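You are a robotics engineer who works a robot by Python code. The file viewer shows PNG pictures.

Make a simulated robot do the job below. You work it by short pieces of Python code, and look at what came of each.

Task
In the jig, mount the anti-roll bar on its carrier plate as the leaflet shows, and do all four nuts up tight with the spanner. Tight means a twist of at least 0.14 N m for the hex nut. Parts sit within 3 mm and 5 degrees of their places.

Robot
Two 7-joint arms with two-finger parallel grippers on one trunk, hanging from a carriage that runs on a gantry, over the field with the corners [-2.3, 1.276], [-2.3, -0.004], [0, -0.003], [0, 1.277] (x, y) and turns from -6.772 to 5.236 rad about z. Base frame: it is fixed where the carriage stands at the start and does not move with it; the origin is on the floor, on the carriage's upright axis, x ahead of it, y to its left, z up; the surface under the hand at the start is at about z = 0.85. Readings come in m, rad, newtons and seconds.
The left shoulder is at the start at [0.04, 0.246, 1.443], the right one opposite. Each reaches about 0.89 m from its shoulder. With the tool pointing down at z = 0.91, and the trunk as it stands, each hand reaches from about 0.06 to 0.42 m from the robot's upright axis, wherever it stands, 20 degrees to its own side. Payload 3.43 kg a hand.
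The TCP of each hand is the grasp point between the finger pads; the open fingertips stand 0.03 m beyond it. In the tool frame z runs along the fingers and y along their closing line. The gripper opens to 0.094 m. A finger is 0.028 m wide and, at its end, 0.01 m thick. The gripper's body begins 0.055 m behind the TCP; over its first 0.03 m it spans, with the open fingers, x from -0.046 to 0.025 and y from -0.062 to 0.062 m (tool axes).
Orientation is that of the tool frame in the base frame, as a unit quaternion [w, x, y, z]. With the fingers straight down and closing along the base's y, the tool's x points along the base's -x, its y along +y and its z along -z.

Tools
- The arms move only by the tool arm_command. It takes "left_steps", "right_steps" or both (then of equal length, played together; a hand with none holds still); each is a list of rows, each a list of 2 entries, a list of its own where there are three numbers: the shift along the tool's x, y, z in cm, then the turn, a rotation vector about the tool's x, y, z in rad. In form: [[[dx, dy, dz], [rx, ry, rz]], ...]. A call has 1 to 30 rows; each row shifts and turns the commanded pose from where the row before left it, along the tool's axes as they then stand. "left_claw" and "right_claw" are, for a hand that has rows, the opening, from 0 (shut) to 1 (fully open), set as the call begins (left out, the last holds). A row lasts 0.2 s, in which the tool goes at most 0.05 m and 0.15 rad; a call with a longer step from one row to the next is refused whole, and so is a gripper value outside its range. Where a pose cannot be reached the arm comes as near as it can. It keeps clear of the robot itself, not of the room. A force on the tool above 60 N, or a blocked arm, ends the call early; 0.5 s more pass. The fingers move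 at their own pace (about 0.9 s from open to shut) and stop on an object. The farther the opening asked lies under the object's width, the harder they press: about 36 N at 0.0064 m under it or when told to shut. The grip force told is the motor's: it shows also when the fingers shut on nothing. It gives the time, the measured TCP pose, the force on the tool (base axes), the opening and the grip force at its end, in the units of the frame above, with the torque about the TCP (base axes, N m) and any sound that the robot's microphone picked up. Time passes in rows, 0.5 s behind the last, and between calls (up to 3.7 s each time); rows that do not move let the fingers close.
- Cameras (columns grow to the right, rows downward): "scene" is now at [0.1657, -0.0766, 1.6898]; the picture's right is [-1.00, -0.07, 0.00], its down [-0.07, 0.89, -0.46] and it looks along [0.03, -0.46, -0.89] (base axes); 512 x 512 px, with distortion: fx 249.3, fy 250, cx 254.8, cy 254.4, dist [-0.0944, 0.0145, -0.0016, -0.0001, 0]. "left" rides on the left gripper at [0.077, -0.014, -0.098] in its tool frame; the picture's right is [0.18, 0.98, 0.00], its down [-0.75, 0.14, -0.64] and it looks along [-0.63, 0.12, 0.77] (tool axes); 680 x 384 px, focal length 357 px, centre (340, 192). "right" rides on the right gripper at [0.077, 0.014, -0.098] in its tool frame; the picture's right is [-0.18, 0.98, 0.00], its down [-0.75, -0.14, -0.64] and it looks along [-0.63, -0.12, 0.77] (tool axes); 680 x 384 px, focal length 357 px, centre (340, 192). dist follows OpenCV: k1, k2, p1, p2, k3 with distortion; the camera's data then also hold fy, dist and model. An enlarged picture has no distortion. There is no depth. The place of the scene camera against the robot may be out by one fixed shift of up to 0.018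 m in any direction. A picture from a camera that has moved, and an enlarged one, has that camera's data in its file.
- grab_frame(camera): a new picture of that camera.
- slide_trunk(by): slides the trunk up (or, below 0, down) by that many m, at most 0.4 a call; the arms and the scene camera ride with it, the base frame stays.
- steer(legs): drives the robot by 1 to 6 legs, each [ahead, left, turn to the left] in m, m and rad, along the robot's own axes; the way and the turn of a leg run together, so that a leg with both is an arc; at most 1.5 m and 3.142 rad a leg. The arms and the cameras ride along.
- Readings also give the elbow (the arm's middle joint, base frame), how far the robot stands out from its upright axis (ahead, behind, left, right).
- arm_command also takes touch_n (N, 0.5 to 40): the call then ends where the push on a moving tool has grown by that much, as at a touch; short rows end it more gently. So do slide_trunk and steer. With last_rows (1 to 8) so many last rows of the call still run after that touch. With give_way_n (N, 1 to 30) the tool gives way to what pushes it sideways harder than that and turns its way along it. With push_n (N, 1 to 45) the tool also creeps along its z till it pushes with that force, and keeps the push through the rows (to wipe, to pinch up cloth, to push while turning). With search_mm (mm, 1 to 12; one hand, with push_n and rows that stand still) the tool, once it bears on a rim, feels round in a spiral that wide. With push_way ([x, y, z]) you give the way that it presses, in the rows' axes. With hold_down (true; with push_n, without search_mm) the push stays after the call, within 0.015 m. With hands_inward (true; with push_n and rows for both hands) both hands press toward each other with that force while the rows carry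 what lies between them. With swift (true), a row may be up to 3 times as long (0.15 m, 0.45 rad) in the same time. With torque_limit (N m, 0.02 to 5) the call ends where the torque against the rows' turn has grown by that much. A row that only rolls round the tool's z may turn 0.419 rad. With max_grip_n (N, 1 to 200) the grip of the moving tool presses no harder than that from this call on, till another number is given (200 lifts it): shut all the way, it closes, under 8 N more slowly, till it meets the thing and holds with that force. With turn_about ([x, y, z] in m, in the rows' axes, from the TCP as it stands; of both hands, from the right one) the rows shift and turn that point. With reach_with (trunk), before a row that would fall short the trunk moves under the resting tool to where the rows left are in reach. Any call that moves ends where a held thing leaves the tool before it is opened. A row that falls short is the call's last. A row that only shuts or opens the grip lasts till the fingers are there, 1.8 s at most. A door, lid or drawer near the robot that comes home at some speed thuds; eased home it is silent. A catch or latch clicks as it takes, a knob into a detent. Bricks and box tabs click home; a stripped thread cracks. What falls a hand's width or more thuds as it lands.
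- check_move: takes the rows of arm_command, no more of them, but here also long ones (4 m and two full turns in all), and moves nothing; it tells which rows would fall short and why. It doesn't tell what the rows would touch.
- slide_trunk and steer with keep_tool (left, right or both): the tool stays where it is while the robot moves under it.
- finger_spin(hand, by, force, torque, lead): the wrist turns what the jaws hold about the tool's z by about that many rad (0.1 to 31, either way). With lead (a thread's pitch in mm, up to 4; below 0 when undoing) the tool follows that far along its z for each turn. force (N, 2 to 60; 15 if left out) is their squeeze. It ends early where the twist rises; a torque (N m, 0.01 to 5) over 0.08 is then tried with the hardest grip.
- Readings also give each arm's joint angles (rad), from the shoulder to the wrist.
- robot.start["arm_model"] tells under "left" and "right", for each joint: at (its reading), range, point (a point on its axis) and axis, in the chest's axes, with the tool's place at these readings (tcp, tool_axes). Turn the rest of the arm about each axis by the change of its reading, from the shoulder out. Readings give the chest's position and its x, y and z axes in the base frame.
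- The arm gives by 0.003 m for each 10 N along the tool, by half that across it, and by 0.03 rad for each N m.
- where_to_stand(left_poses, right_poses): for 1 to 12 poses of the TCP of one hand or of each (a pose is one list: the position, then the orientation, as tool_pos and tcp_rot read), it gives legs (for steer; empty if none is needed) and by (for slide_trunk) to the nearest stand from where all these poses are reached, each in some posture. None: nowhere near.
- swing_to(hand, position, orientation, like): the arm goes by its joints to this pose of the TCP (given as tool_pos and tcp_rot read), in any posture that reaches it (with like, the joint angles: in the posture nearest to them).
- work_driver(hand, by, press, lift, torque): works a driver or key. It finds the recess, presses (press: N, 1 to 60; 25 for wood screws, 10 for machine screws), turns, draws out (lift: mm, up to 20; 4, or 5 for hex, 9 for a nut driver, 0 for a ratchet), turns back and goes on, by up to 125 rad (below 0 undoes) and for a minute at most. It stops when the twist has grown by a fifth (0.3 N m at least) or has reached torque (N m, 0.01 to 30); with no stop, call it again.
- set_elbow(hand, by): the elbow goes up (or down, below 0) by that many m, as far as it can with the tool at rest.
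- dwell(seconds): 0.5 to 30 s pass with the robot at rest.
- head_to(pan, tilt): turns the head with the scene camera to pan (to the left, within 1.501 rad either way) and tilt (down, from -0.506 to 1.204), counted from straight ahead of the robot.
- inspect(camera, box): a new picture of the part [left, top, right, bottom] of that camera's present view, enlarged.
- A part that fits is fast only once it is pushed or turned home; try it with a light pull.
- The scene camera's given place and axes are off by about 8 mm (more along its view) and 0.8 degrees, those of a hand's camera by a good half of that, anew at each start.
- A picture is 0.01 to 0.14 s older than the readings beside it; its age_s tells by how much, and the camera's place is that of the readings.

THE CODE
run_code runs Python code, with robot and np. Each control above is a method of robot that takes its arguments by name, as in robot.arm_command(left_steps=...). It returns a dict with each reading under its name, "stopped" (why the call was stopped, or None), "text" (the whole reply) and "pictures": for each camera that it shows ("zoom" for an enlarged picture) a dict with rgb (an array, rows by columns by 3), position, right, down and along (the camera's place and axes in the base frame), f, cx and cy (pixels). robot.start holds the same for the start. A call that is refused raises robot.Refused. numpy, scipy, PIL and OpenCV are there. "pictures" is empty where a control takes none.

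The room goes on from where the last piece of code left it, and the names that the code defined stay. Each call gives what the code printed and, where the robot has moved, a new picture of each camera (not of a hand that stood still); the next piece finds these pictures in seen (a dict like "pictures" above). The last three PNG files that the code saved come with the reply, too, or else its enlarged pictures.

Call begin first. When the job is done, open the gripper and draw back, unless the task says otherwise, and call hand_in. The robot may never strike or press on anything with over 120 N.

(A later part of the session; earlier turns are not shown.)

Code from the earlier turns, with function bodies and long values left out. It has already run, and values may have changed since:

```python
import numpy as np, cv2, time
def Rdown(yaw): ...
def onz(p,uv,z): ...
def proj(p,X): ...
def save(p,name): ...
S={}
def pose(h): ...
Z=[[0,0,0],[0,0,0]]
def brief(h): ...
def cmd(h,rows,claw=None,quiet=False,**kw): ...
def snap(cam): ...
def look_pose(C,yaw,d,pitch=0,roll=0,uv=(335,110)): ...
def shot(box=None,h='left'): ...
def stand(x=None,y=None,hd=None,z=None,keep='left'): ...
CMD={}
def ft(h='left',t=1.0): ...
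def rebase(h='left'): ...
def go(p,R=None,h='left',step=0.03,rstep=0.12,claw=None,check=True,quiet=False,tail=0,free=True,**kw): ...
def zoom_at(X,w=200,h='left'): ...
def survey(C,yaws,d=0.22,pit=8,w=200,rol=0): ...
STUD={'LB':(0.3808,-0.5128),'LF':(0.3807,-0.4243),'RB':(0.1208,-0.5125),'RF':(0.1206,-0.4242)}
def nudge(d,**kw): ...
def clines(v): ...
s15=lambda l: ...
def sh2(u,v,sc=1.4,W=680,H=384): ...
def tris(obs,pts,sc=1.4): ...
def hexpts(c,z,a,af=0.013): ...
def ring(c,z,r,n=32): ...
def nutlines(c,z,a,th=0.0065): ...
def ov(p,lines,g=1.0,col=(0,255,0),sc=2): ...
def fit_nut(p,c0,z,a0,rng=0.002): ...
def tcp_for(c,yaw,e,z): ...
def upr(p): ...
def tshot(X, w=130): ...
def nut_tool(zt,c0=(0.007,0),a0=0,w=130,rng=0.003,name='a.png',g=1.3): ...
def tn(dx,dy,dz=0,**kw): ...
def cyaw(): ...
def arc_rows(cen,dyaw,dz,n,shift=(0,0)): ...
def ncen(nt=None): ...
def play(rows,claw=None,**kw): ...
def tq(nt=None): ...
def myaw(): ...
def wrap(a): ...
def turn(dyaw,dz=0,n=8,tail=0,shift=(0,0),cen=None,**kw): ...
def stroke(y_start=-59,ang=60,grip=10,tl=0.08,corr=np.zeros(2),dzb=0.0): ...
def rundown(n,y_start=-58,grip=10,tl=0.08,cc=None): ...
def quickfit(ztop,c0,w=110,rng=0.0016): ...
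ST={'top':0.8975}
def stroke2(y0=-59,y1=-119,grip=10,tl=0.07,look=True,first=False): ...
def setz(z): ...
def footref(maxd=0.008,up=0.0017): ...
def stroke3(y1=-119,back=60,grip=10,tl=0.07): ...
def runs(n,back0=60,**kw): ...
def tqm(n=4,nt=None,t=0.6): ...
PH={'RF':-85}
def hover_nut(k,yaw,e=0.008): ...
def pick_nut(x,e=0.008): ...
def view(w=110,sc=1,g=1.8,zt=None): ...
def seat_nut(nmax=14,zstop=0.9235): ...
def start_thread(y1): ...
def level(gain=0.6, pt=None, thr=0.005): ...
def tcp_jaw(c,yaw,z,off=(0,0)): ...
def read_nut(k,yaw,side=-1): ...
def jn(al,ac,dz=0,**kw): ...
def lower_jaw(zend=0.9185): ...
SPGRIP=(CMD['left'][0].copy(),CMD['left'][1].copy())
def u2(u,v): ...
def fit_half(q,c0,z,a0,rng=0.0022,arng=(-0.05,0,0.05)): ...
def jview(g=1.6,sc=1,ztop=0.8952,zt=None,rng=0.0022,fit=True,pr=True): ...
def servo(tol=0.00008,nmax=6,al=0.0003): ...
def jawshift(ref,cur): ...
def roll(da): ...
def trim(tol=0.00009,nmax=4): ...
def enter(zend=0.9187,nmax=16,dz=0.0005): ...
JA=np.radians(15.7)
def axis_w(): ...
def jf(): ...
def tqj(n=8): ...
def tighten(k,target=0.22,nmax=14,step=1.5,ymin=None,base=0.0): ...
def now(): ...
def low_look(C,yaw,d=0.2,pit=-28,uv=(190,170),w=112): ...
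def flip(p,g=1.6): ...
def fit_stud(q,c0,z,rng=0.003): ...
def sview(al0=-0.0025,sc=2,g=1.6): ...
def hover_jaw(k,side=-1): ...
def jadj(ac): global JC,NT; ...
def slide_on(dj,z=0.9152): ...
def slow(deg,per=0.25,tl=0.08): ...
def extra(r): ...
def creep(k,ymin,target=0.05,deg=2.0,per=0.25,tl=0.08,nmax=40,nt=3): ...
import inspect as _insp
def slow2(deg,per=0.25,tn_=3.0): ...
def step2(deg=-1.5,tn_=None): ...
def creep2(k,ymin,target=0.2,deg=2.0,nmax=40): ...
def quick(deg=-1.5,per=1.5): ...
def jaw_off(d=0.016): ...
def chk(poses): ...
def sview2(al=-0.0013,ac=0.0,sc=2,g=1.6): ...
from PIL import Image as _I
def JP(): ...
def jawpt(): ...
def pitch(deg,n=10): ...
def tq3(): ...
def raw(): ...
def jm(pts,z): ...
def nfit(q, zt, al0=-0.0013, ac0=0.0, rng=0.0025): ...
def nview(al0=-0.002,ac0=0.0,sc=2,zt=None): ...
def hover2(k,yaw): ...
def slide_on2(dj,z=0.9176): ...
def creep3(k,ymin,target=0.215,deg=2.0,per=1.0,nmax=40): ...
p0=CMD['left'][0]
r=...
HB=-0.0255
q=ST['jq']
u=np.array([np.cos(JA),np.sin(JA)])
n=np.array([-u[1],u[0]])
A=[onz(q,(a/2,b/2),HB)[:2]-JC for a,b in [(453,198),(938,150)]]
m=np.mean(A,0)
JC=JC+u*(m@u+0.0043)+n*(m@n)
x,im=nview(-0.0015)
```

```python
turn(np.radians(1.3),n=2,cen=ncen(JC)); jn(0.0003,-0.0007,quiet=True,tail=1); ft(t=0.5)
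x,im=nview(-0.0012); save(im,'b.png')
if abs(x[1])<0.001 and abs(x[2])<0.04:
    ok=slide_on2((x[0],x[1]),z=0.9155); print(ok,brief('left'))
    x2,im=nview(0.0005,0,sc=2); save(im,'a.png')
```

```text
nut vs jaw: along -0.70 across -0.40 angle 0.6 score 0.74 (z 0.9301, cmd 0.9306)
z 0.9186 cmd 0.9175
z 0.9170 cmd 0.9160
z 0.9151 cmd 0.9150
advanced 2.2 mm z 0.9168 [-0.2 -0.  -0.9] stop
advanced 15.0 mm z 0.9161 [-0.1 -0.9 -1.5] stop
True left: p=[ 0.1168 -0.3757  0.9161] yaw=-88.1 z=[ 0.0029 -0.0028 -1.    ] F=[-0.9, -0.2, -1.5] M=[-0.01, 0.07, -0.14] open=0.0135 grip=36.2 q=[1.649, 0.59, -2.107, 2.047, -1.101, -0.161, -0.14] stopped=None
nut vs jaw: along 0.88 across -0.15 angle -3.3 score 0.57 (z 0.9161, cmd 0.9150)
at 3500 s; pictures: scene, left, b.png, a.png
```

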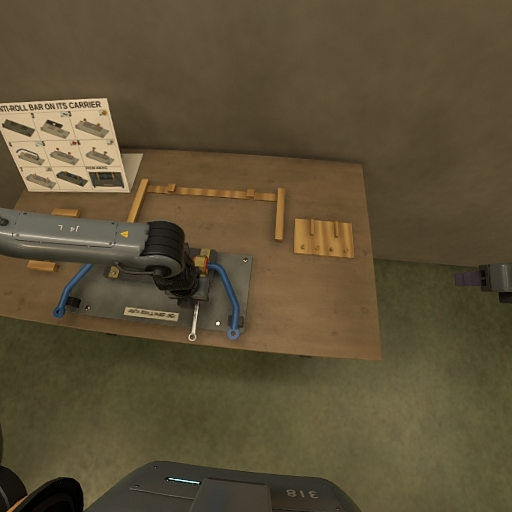

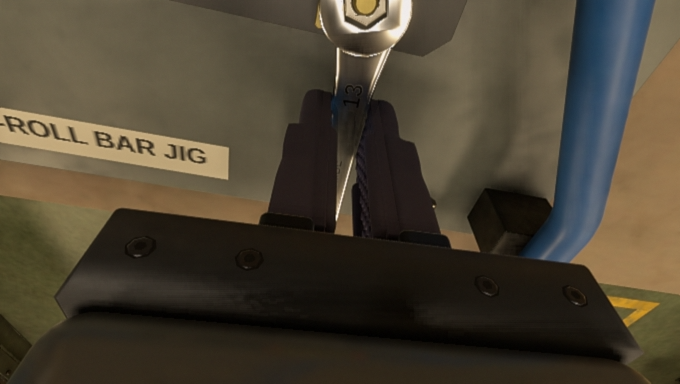

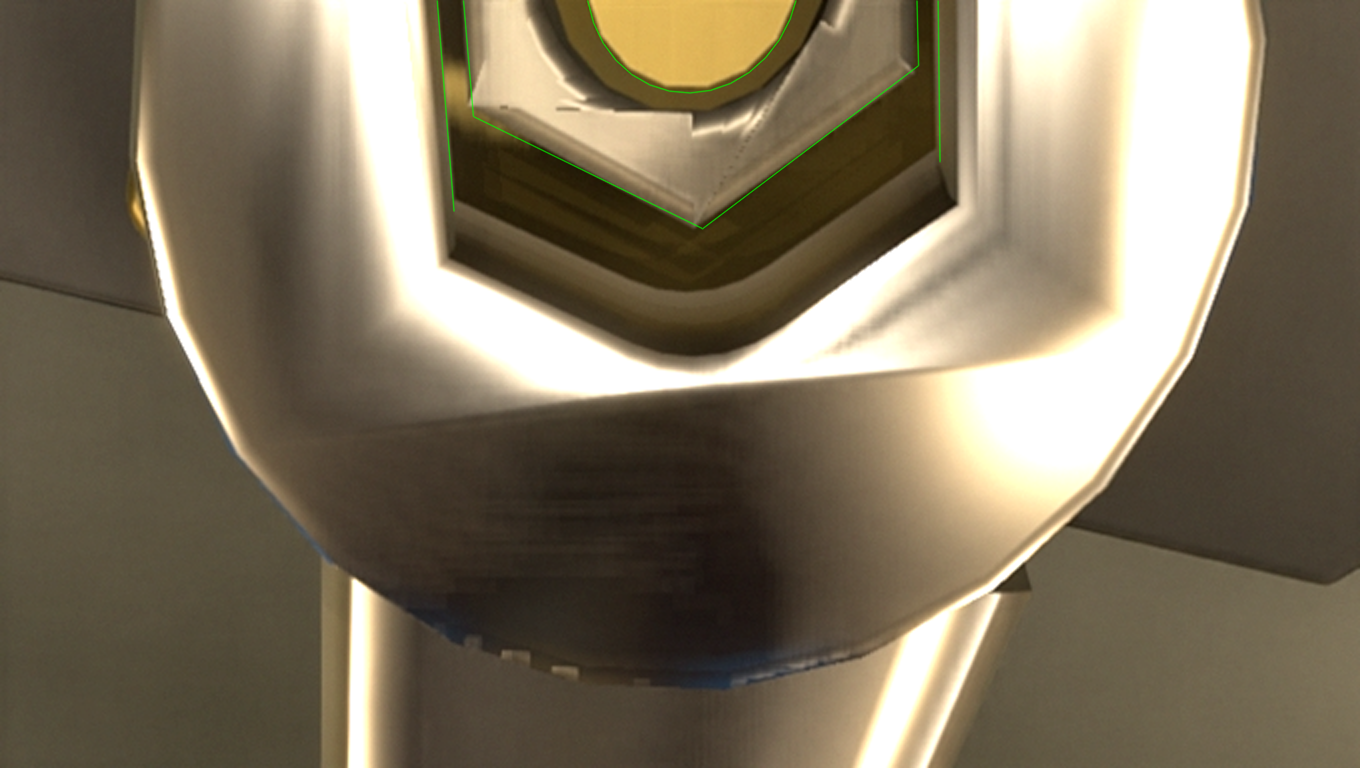

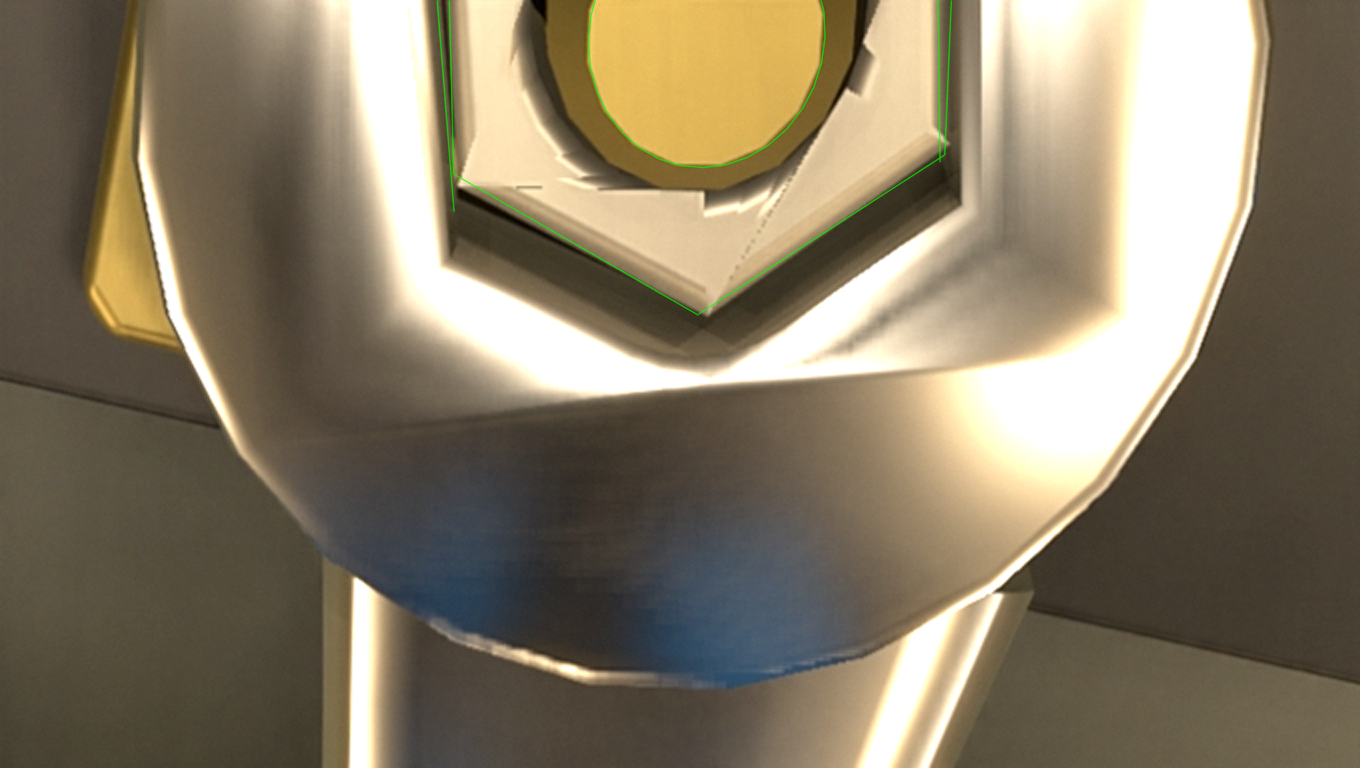

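```python
for i in range(7):
    v=quick(-2,2)
    if v>0.33: break
    F=np.array(S['left_mean force']); u_,n_=axis_w(); fa=F@n_
    if abs(fa)>2.2: nudge(n_*np.clip(fa*0.00007,-0.0003,0.0003),quiet=True)
x2,im=nview(0.0008,0,sc=1); save(im,'b.png')
```

```text
yaw c -89.72 m -89.68 | Fal=0.3 Fac=-3.0 Fz=-0.7 Mz=-0.080 tq=0.062 | 0.5s Fal=-0.1 Fac=-2.2 Fz=-0.5 Mz=-0.120 tq=-0.014 
yaw c -91.72 m -91.78 | Fal=-1.6 Fac=-0.0 Fz=-0.7 Mz=-0.110 tq=-0.091 | 0.5s Fal=-3.3 Fac=-1.4 Fz=-1.2 Mz=-0.080 tq=0.028 
yaw c -93.72 m -93.65 | Fal=-0.4 Fac=-0.8 Fz=0.4 Mz=0.120 tq=0.165 | 0.5s Fal=-0.1 Fac=-0.8 Fz=-0.6 Mz=-0.020 tq=0.020 
yaw c -95.72 m -95.84 | Fal=0.5 Fac=-2.5 Fz=-2.0 Mz=0.100 tq=0.217 | 0.5s Fal=2.0 Fac=-1.6 Fz=-3.2 Mz=0.070 tq=0.124 
yaw c -97.72 m -97.54 | Fal=1.3 Fac=-1.0 Fz=-2.1 Mz=0.110 tq=0.143 | 0.5s Fal=1.1 Fac=-3.3 Fz=-2.7 Mz=0.020 tq=0.168 
yaw c -99.72 m -99.66 | Fal=-1.1 Fac=-2.1 Fz=0.8 Mz=0.130 tq=0.245 | 0.5s Fal=-1.8 Fac=-1.2 Fz=1.1 Mz=0.040 tq=0.120 
yaw c -101.72 m -101.61 | Fal=-1.2 Fac=-1.7 Fz=-1.8 Mz=0.140 tq=0.238 | 0.5s Fal=-1.7 Fac=-1.5 Fz=-1.3 Mz=0.080 tq=0.172 
nut vs jaw: along 0.87 across 0.32 angle 1.4 score 0.60 (z 0.9158, cmd 0.9150)
at 3507 s; pictures: scene, left, b.png
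```

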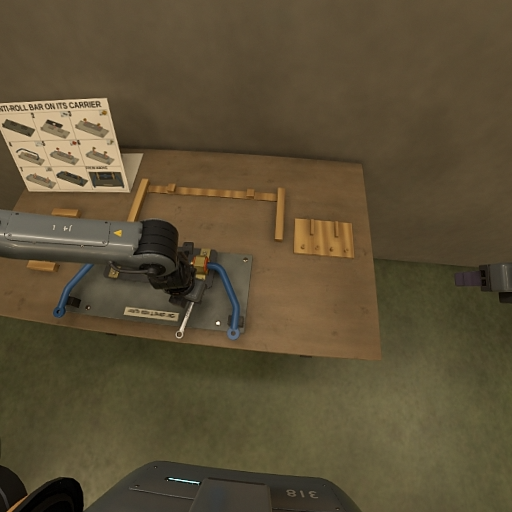

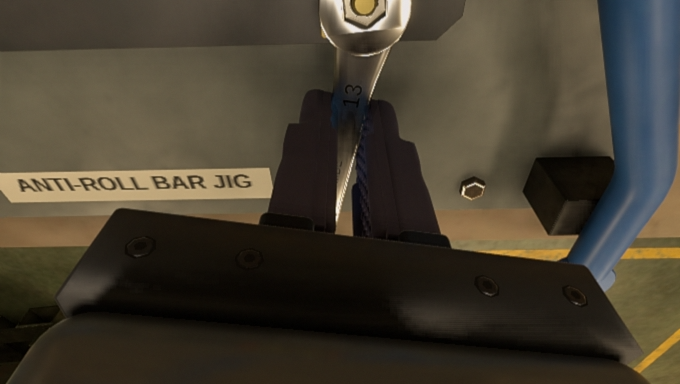

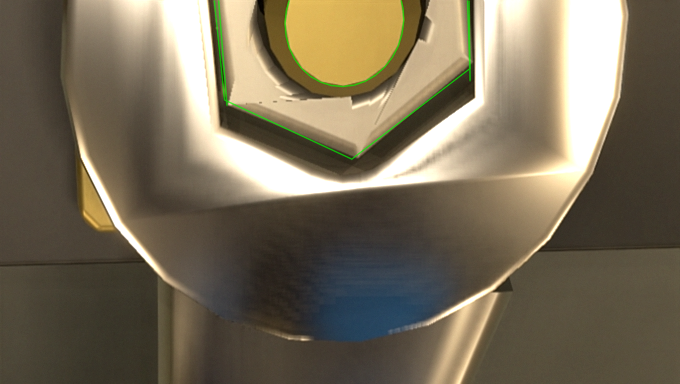

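```python
quick(-2,2)
x2,im=nview(0.0008,0,sc=1); save(im,'b.png')
PH['RF']=np.degrees(myaw())+15.7+3
slow2(+1.5,0.3,None); ft(t=1.0); print(raw())
jaw_off()
x,im=read_nut('RF',-98,-1); save(im,'a.png')
p0=CMD['left'][0]; go([p0[0],p0[1],1.02],step=0.01); print(PH)
```

```text
yaw c -103.72 m -103.65 | Fal=-0.4 Fac=-1.7 Fz=0.1 Mz=0.040 tq=0.126 | 0.5s Fal=0.6 Fac=-1.1 Fz=-1.0 Mz=0.010 tq=0.058 
nut vs jaw: along 1.05 across 0.32 angle 1.8 score 0.57 (z 0.9152, cmd 0.9150)
Fal=-0.7 Fac=-1.0 Fz=-1.2 Mz=-0.080 tq=-0.026
left: p=[ 0.1568 -0.3898  0.9677] yaw=-98.2 z=[ 0.0015  0.0013 -1.    ] F=[0.0, 0.5, 0.3] M=[0.0, 0.02, 0.02] open=0.0135 grip=35.5 q=[1.798, 0.717, -2.107, 2.101, -1.155, -0.04, -0.389] stopped=None dev mm=[-0.4  0.8 -0.2] mrad=[ 1. -1. -2.]
RF [ 0.1206 -0.4252] -84.4 1.96
left: p=[ 0.1582 -0.3903  1.0209] yaw=-98.0 z=[ 0.0015  0.0013 -1.    ] F=[0.4, -0.2, -0.6] M=[-0.03, 0.0, -0.03] open=0.0135 grip=36.2 q=[1.899, 0.749, -2.039, 2.161, -1.243, 0.07, -0.353] stopped=None dev mm=[0.8 0.3 0.7] mrad=[ 1. -1.  0.]
{'RF': np.float64(-84.37418817321947), 'RB': np.float64(90.95161394764602), 'LF': np.float64(-83.33448443109863), 'LB': np.float64(76.34186554182075)}
at 3521 s; pictures: scene, left, b.png, a.png
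```

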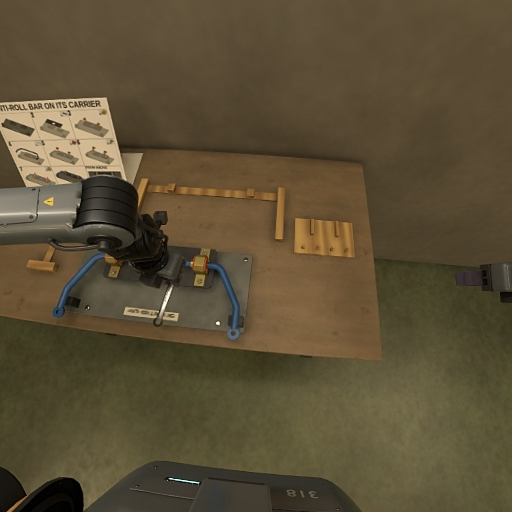

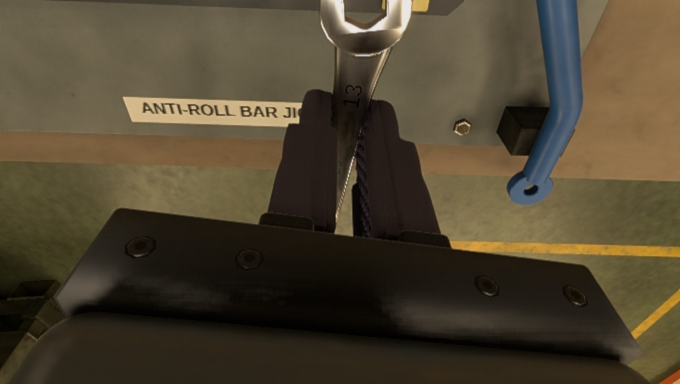

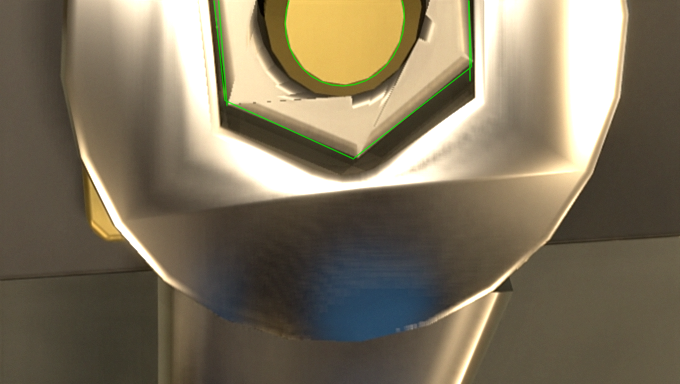

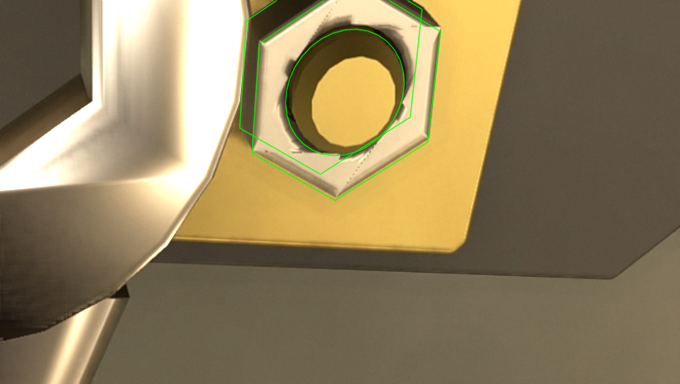

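```python
def peek(k,yaw,z=0.99,off=(-0.016,-0.04)):
    c=STUD[k]; go(tcp_jaw(c,yaw,1.02,off),Rdown(np.radians(yaw)),step=0.02,rstep=0.06,quiet=True)
    go(tcp_jaw(c,yaw,z,off),step=0.01,tail=1,quiet=True)
    p=zoom_at([c[0],c[1],0.895],110); x,s_=fit_nut(p,c,0.8952,np.radians(PH[k]),0.003)
    print(k,x[:2].round(4),'angle',np.degrees(x[2]).round(1),'expected',round(float(PH[k]),1),round(s_,2))
    return ov(p,nutlines(x[:2],0.8952,x[2])[:1],1.6,sc=1)
a=peek('LF',-92); b=peek('LB',-92)
_I.fromarray(np.vstack([np.array(a),np.array(b)])).save('a.png')
p0=CMD['left'][0]; go([p0[0],p0[1],1.02],step=0.01); print(S['left_elbow'])
```

```text
LF [ 0.3806 -0.4247] angle -81.0 expected -83.3 2.23
LB [ 0.3806 -0.513 ] angle 78.1 expected 76.3 2.24
left: p=[ 0.4203 -0.4801  1.0205] yaw=-92.1 z=[ 0.0015  0.007  -1.    ] F=[-0.5, -0.2, -1.2] M=[-0.04, 0.0, 0.01] open=0.0135 grip=35.6 q=[1.95, 1.082, -2.189, 1.567, -1.297, 0.178, -1.161] stopped=None dev mm=[ 0.5 -0.   0.4] mrad=[ 4. -1. -1.]
[0.4868, -0.2095, 1.357]
at 3529 s; pictures: scene, left, a.png
```

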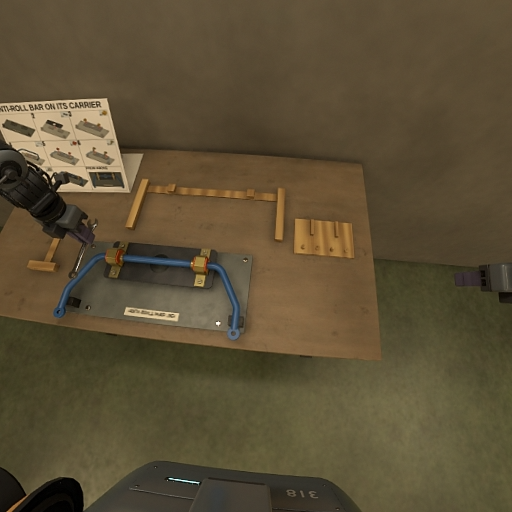

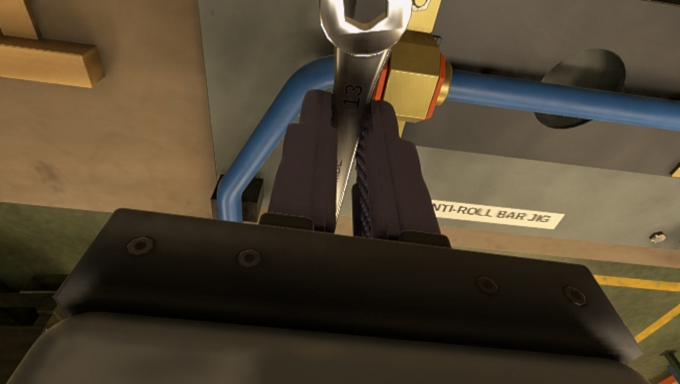

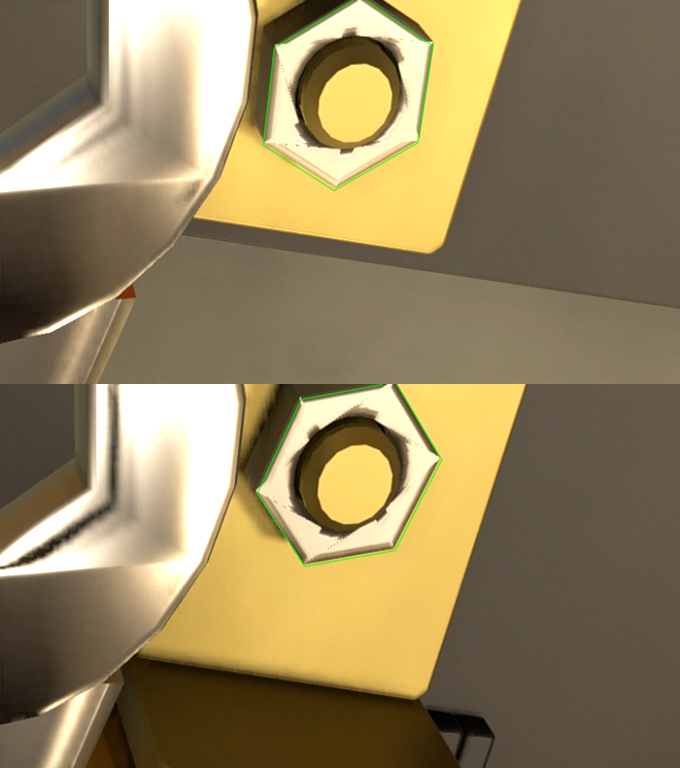

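```python
go((0.16,-0.50,1.03),Rdown(np.radians(-100)),step=0.02,rstep=0.06); print(S['left_elbow'],pose('right')[0])
stand(x=-0.42,y=0,hd=-90,z=1.31,keep=None); ft(t=1.5); rebase('left'); rebase('right'); print(brief('left'))
print(SPGRIP)
chk([((-0.23,-0.58,1.0),-140),((SPGRIP[0][0],SPGRIP[0][1],0.98),-183.6),((SPGRIP[0][0],SPGRIP[0][1],0.896),-183.6)])
```

```text
left: p=[ 0.1606 -0.4991  1.0305] yaw=-99.6 z=[ 0.  0. -1.] F=[0.1, -0.5, -0.8] M=[0.02, 0.03, 0.01] open=0.0135 grip=36.6 q=[1.854, 0.611, -2.019, 1.728, -1.255, 0.183, -0.651] stopped=None dev mm=[0.5 0.8 0.4] mrad=[ 0. -0.  7.]
[0.3709, -0.3207, 1.3766] [-0.501  -0.4165  1.1003]
stand [-0.4197, 0.0, -1.558] [-0.4244, -0.0013, 1.3091]
left: p=[-0.2111 -0.5017  1.031 ] yaw=-99.4 z=[ 0.  0. -1.] F=[-0.2, -0.2, -0.1] M=[-0.01, 0.02, 0.0] open=0.0135 grip=36.5 q=[1.852, 0.611, -2.021, 1.728, -1.253, 0.183, -0.651] stopped=None
(array([-0.25  , -0.6365,  0.9099]), array([[-0.998 ,  0.064 , -0.0001],
       [ 0.064 ,  0.998 ,  0.0002],
       [ 0.0001,  0.0002, -1.    ]]))
3 every row is in reach
at 3536 s; pictures: scene, right, left
```

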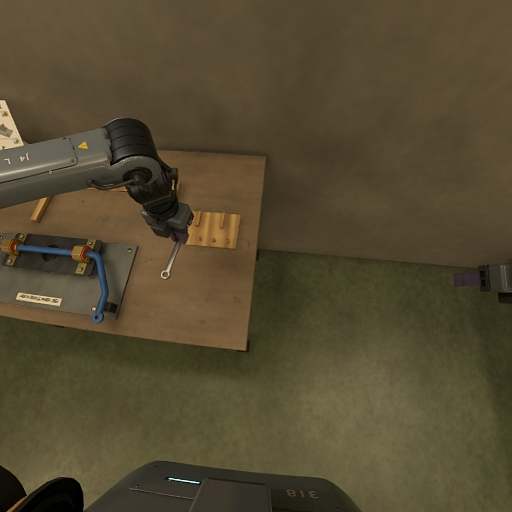

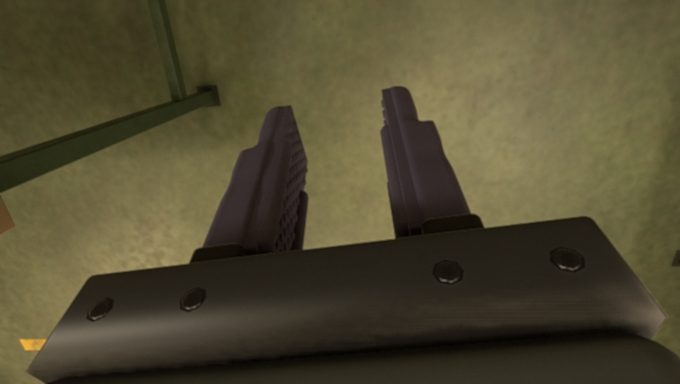

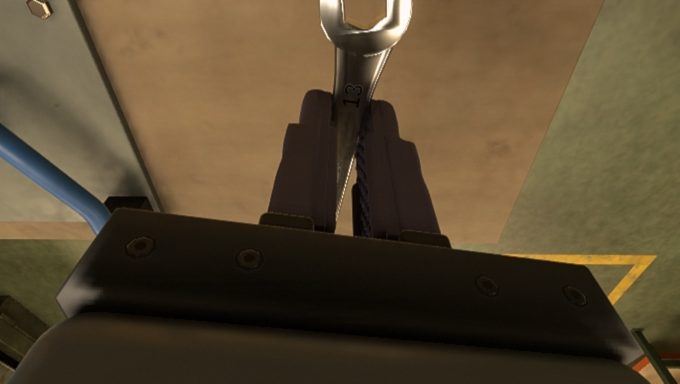

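```python
go((-0.23,-0.58,1.0),Rdown(np.radians(-140)),step=0.015,rstep=0.06,quiet=True)
go((-0.250,-0.6365,0.97),Rdown(np.radians(-183.6)),step=0.012,rstep=0.06,quiet=True)
go((-0.250,-0.6365,0.925),step=0.006,touch_n=3,tail=1); ft(t=0.5)
p=shot(); L=[np.array([[x,-0.619,0.870],[x,-0.675,0.870]]) for x in (-0.200,-0.281)]
save(ov(p,L,1.3,sc=2),'b.png')
ps=snap('scene'); u0,v0=proj(ps,[-0.24,-0.64,0.88])[0]
r=robot.inspect(camera='scene',box=[int(u0-45),int(v0-45),int(u0+45),int(v0+45)]); _I.fromarray(r['pictures']['zoom']['rgb']).resize((900,900),_I.BICUBIC).save('a.png')
```

```text
left: p=[-0.248  -0.6361  0.9254] yaw=176.4 z=[ 0.0019 -0.0041 -1.    ] F=[0.0, -0.1, -1.2] M=[0.01, -0.02, 0.03] open=0.0135 grip=35.8 q=[1.616, 0.119, -2.292, 0.86, -1.016, 0.476, -2.353] stopped=None dev mm=[1.4 0.4 0.3] mrad=[-3. -0.  2.]
at 3545 s; pictures: scene, left, b.png, a.png
```

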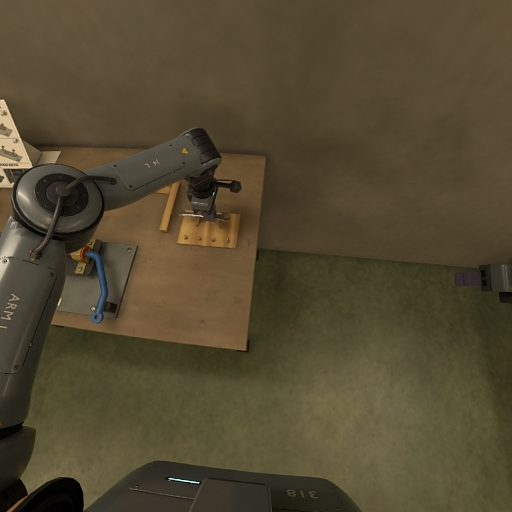

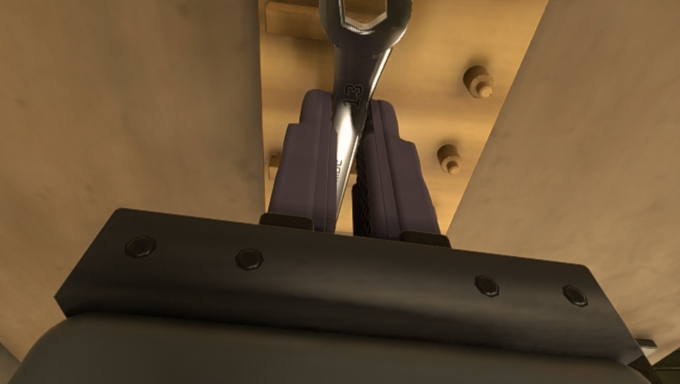

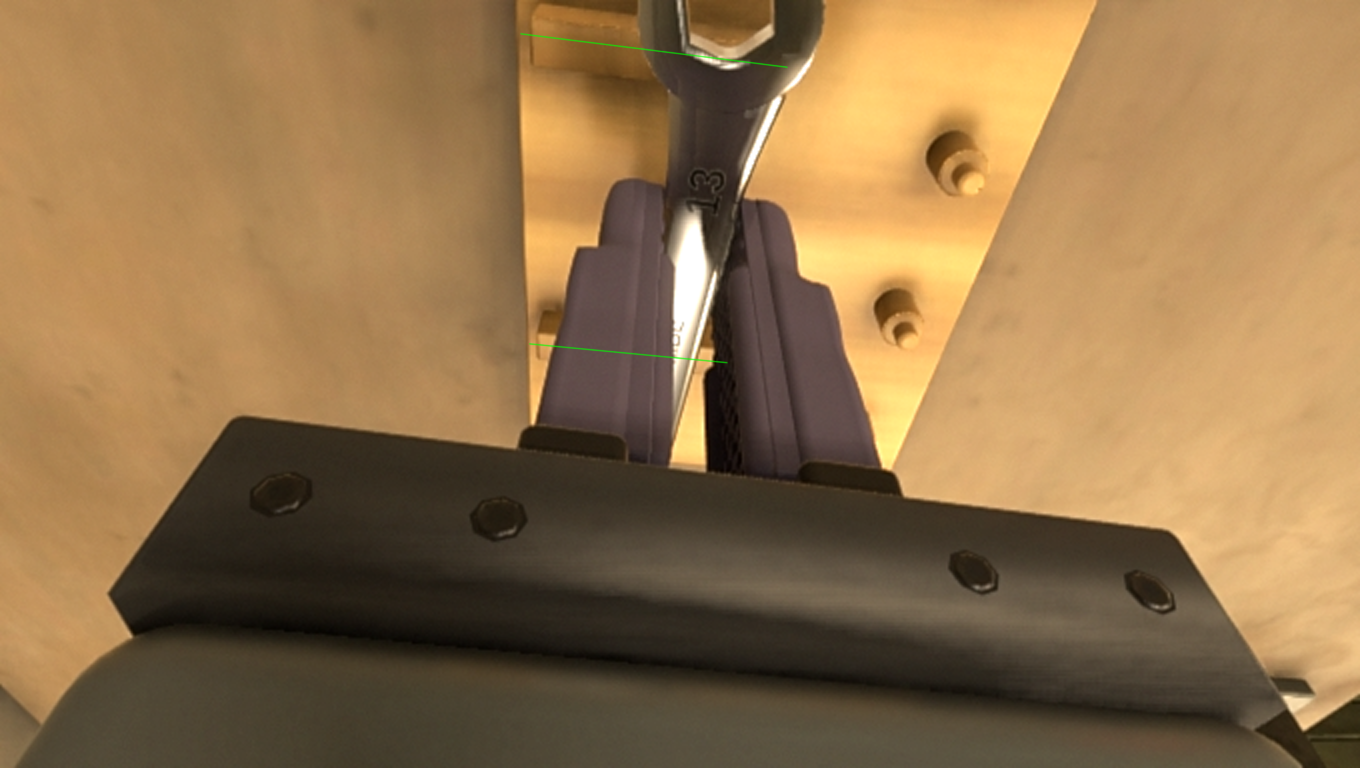

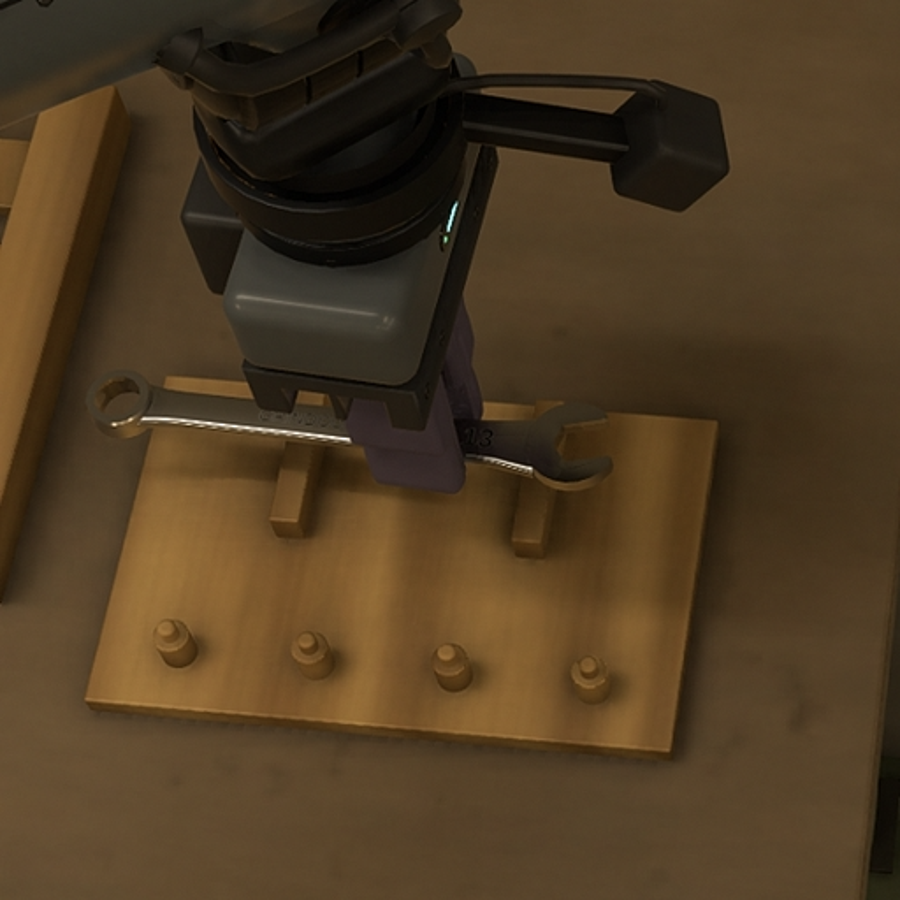

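```python
go((-0.256,-0.6362,0.912),step=0.004,touch_n=4,tail=1,quiet=True)
for i in range(3):
    r=go((-0.256,-0.6362,0.893),step=0.001,touch_n=3,tail=1,quiet=True); ft(t=0.5)
    print(pose('left')[0].round(4),CMD['left'][0].round(4),S['left_mean force'],S['left_moment'],r['stopped'])
    if not r['stopped'] or pose('left')[0][2]<0.8995: break
r=robot.inspect(camera='scene',box=[int(u0-35),int(v0-35),int(u0+35),int(v0+35)]); _I.fromarray(r['pictures']['zoom']['rgb']).resize((900,900),_I.BICUBIC).save('a.png')
```

```text
[-0.2567 -0.636   0.8972] [-0.2561 -0.6362  0.8972] [0.38, 0.12, 0.52] [-0.04, -0.03, 0.0] stopped in row 17 (left hand): the force on the tool changed by as much as was asked; the commanded pose now lies on the row's line, as far along as the tool got
at 3550 s; pictures: scene, left, a.png
```

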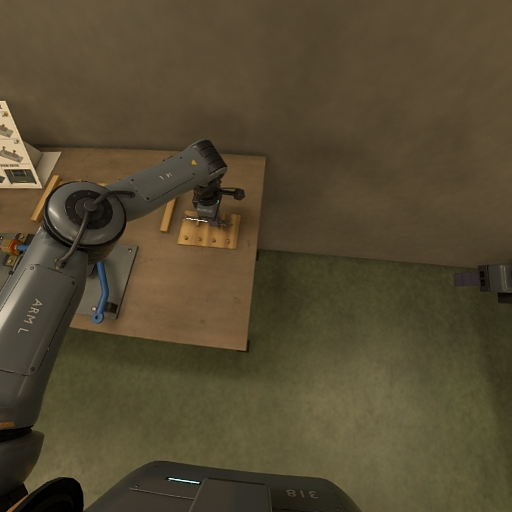

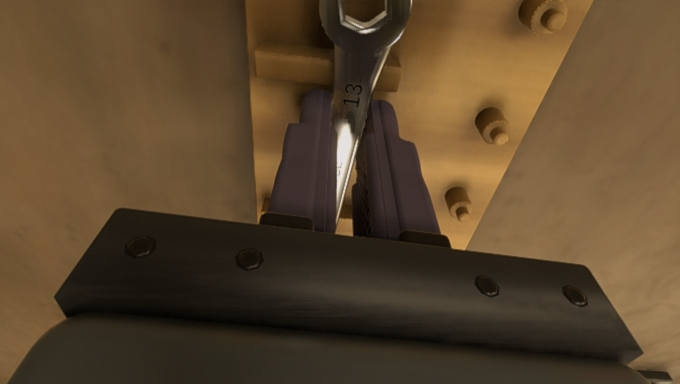

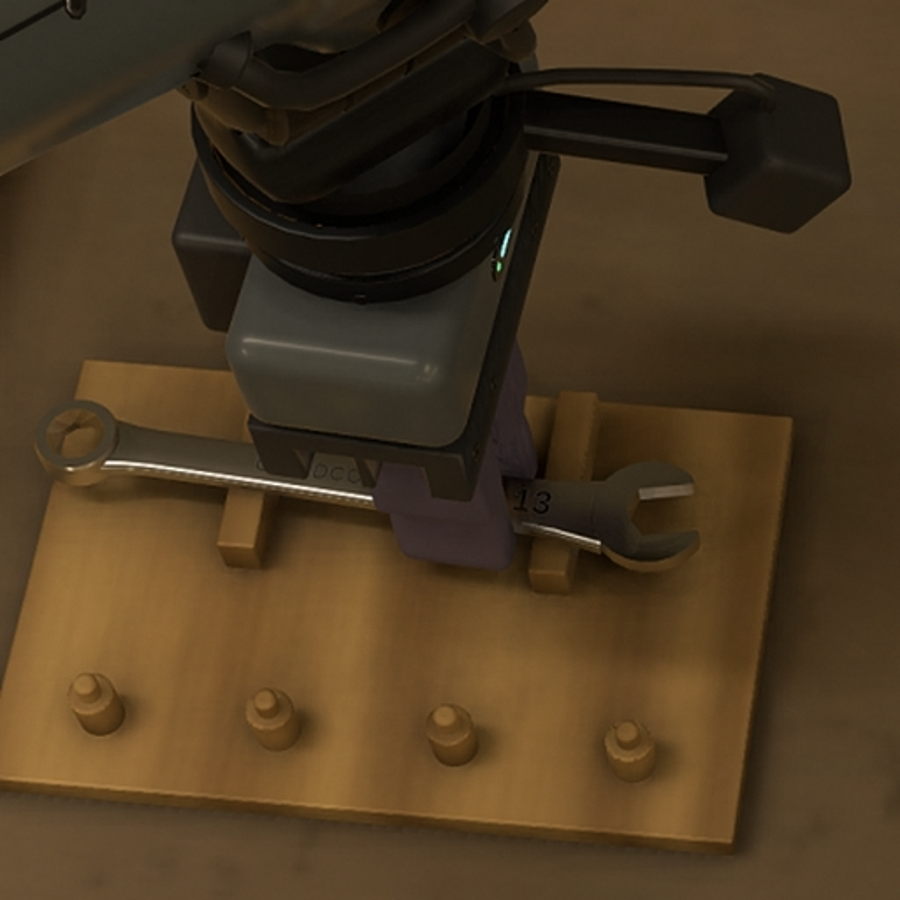

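```python
r=go((-0.256,-0.6362,0.8962),step=0.0005,quiet=True); ft(t=0.5); print(S['left_mean force'])
cmd('left',[Z]*4,claw=0.28)
go((-0.256,-0.6362,0.93),step=0.004,quiet=True); go((-0.256,-0.6362,1.0),step=0.012,tail=1)
r=robot.inspect(camera='scene',box=[int(u0-35),int(v0-35),int(u0+35),int(v0+35)]); _I.fromarray(r['pictures']['zoom']['rgb']).resize((900,900),_I.BICUBIC).save('a.png')
```

```text
[0.05, 0.88, 2.84]
left: p=[-0.2576 -0.6365  0.8958] yaw=176.4 z=[ 0.0019 -0.0021 -1.    ] F=[-0.2, 0.8, 0.2] M=[0.0, -0.03, 0.06] open=0.0267 grip=0.1 q=[1.522, 0.07, -2.269, 0.737, -1.019, 0.457, -2.398] stopped=None
left: p=[-0.2566 -0.637   0.9994] yaw=176.4 z=[ 0.0019 -0.0021 -1.    ] F=[-0.4, -0.2, 0.8] M=[-0.02, 0.02, 0.0] open=0.0267 grip=0.1 q=[1.731, 0.155, -2.199, 0.941, -1.154, 0.471, -2.377] stopped=None dev mm=[-0.4 -0.6 -0.4] mrad=[-0. -0.  1.]
at 3557 s; pictures: scene, left, a.png
```

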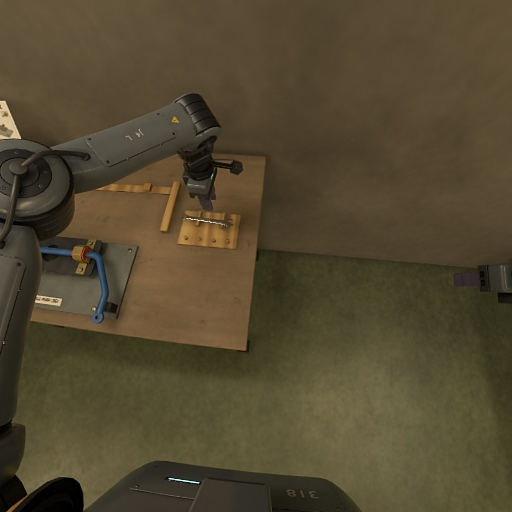

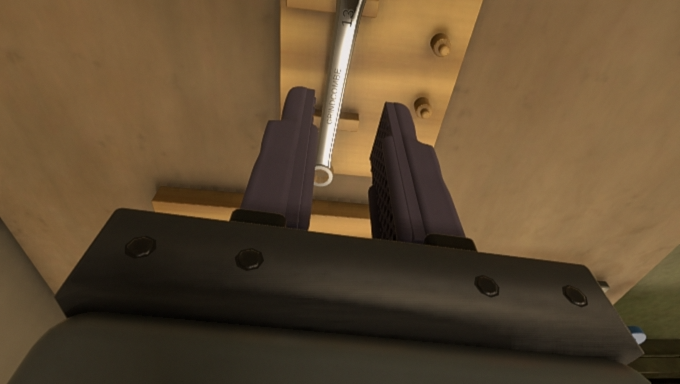

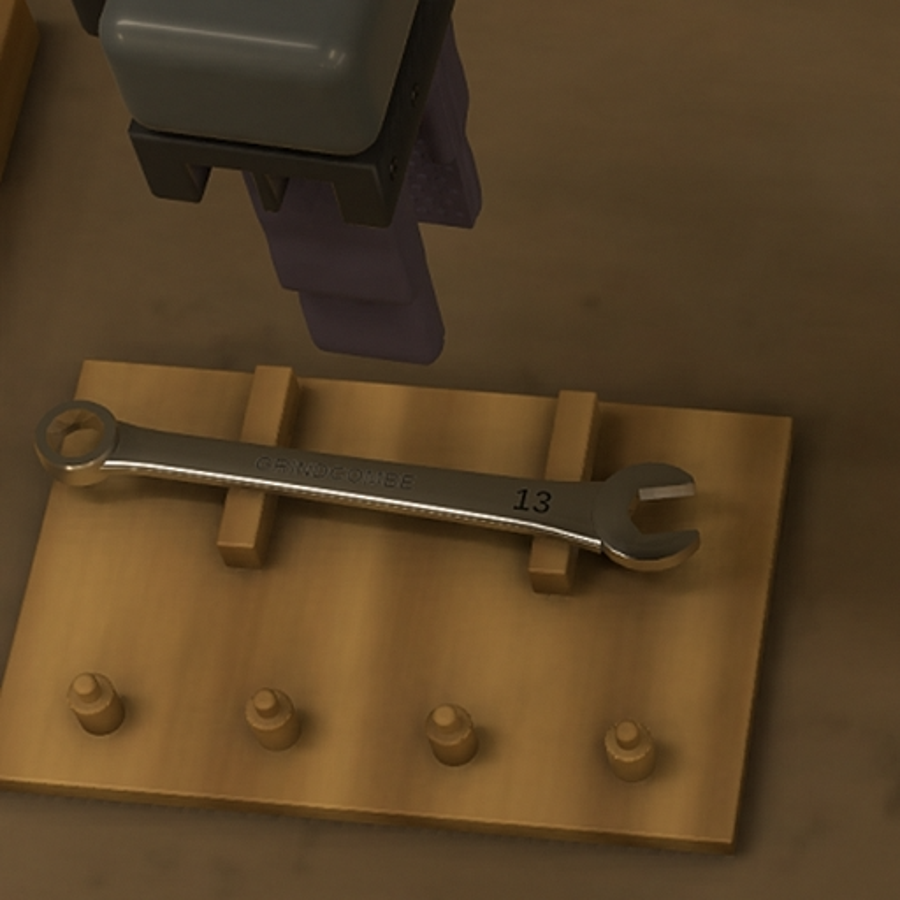

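```python
go((-0.22,-0.52,1.08),Rdown(np.radians(-140)),step=0.02,rstep=0.08,claw=1.0,quiet=True)
go((-0.12,-0.36,1.12),Rdown(np.radians(-90)),step=0.02,rstep=0.08); print(S['left_elbow'])
stand(x=0.0,y=0,hd=-90,z=1.31,keep=None); ft(t=1.5); rebase('left'); rebase('right'); print(brief('left'))
p_,R_=look_pose([0.25,-0.44,0.89],-90,0.40,pitch=-25,uv=(340,40)); print(p_)
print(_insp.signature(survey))
go((0.45,-0.25,1.15),Rdown(np.radians(-90)),step=0.02); print(S['left_elbow'])
r=robot.inspect(camera='scene',box=[55,180,285,410]); _I.fromarray(r['pictures']['zoom']['rgb']).resize((1100,1100),_I.BICUBIC).save('a.png')
r=robot.inspect(camera='scene',box=[0,80,140,220]); _I.fromarray(r['pictures']['zoom']['rgb']).resize((1100,1100),_I.BICUBIC).save('b.png')
```

```text
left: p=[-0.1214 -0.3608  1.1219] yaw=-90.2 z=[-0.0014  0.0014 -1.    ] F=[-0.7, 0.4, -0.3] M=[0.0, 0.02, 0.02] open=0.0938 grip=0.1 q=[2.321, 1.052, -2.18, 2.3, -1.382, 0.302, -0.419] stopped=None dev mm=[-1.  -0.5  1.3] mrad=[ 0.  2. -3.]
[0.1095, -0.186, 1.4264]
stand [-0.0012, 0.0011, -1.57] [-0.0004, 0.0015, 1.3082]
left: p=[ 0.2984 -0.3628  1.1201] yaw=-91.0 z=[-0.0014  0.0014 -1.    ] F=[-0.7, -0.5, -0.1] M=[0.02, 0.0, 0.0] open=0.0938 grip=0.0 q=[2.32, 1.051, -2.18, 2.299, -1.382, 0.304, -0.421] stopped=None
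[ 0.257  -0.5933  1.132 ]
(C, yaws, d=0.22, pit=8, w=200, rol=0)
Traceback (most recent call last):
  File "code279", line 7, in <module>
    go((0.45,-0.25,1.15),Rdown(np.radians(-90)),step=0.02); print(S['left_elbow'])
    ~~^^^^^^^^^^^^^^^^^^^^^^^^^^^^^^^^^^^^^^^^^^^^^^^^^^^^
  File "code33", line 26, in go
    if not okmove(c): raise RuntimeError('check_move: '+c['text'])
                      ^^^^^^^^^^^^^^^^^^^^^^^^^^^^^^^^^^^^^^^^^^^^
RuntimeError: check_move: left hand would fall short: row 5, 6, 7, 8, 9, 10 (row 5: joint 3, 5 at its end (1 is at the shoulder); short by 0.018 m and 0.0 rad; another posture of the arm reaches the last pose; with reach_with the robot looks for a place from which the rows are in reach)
at 3567 s; pictures: scene, right, left
```

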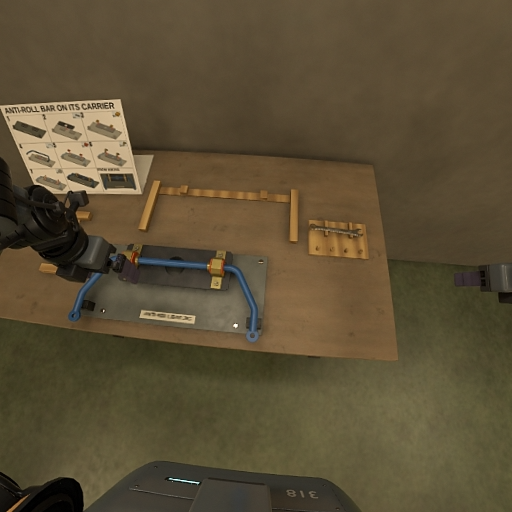

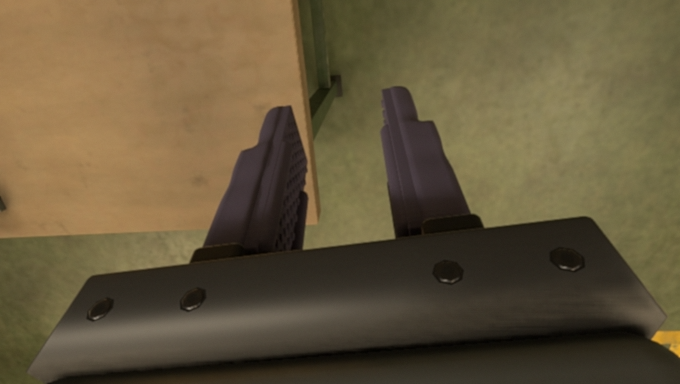

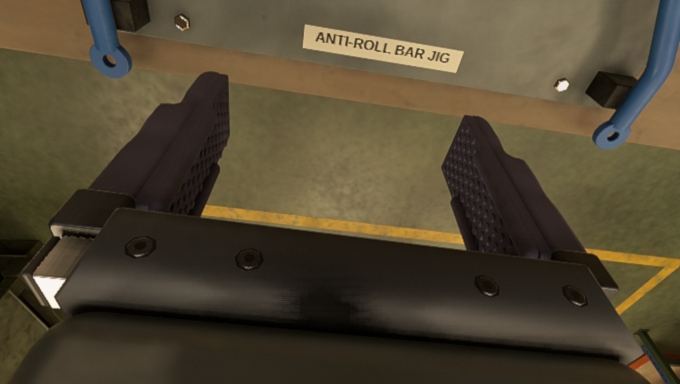

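```python
go((0.25,-0.56,1.12),Rdown(np.radians(-85)),step=0.02,tail=2); print(S['left_elbow'])
p=shot(); L=[ring(STUD[k],0.8985,0.004) for k in STUD]
save(ov(p,L,1.3,sc=2),'a.png')
ims=[]
for k,c in (('L',(0.381,-0.468,0.9)),('R',(0.121,-0.468,0.9))):
    q=zoom_at(list(c),230); ims.append(np.array(ov(q,[],1.4,sc=1)))
_I.fromarray(np.vstack(ims)).save('b.png')
r=robot.inspect(camera='scene',box=[0,80,140,220]); _I.fromarray(r['pictures']['zoom']['rgb']).resize((1100,1100),_I.BICUBIC).save('c.png')
```

```text
left: p=[ 0.2496 -0.5585  1.1198] yaw=-84.9 z=[-0.003   0.0027 -1.    ] F=[-0.4, -0.1, -0.5] M=[-0.03, -0.01, -0.02] open=0.0938 grip=0.0 q=[2.082, 0.538, -2.187, 1.499, -1.267, 0.461, -0.588] stopped=None dev mm=[-0.2  0.7 -0. ] mrad=[1. 1. 2.]
[0.3983, -0.3116, 1.4379]
at 3570 s; pictures: scene, left, a.png, b.png, c.png
```

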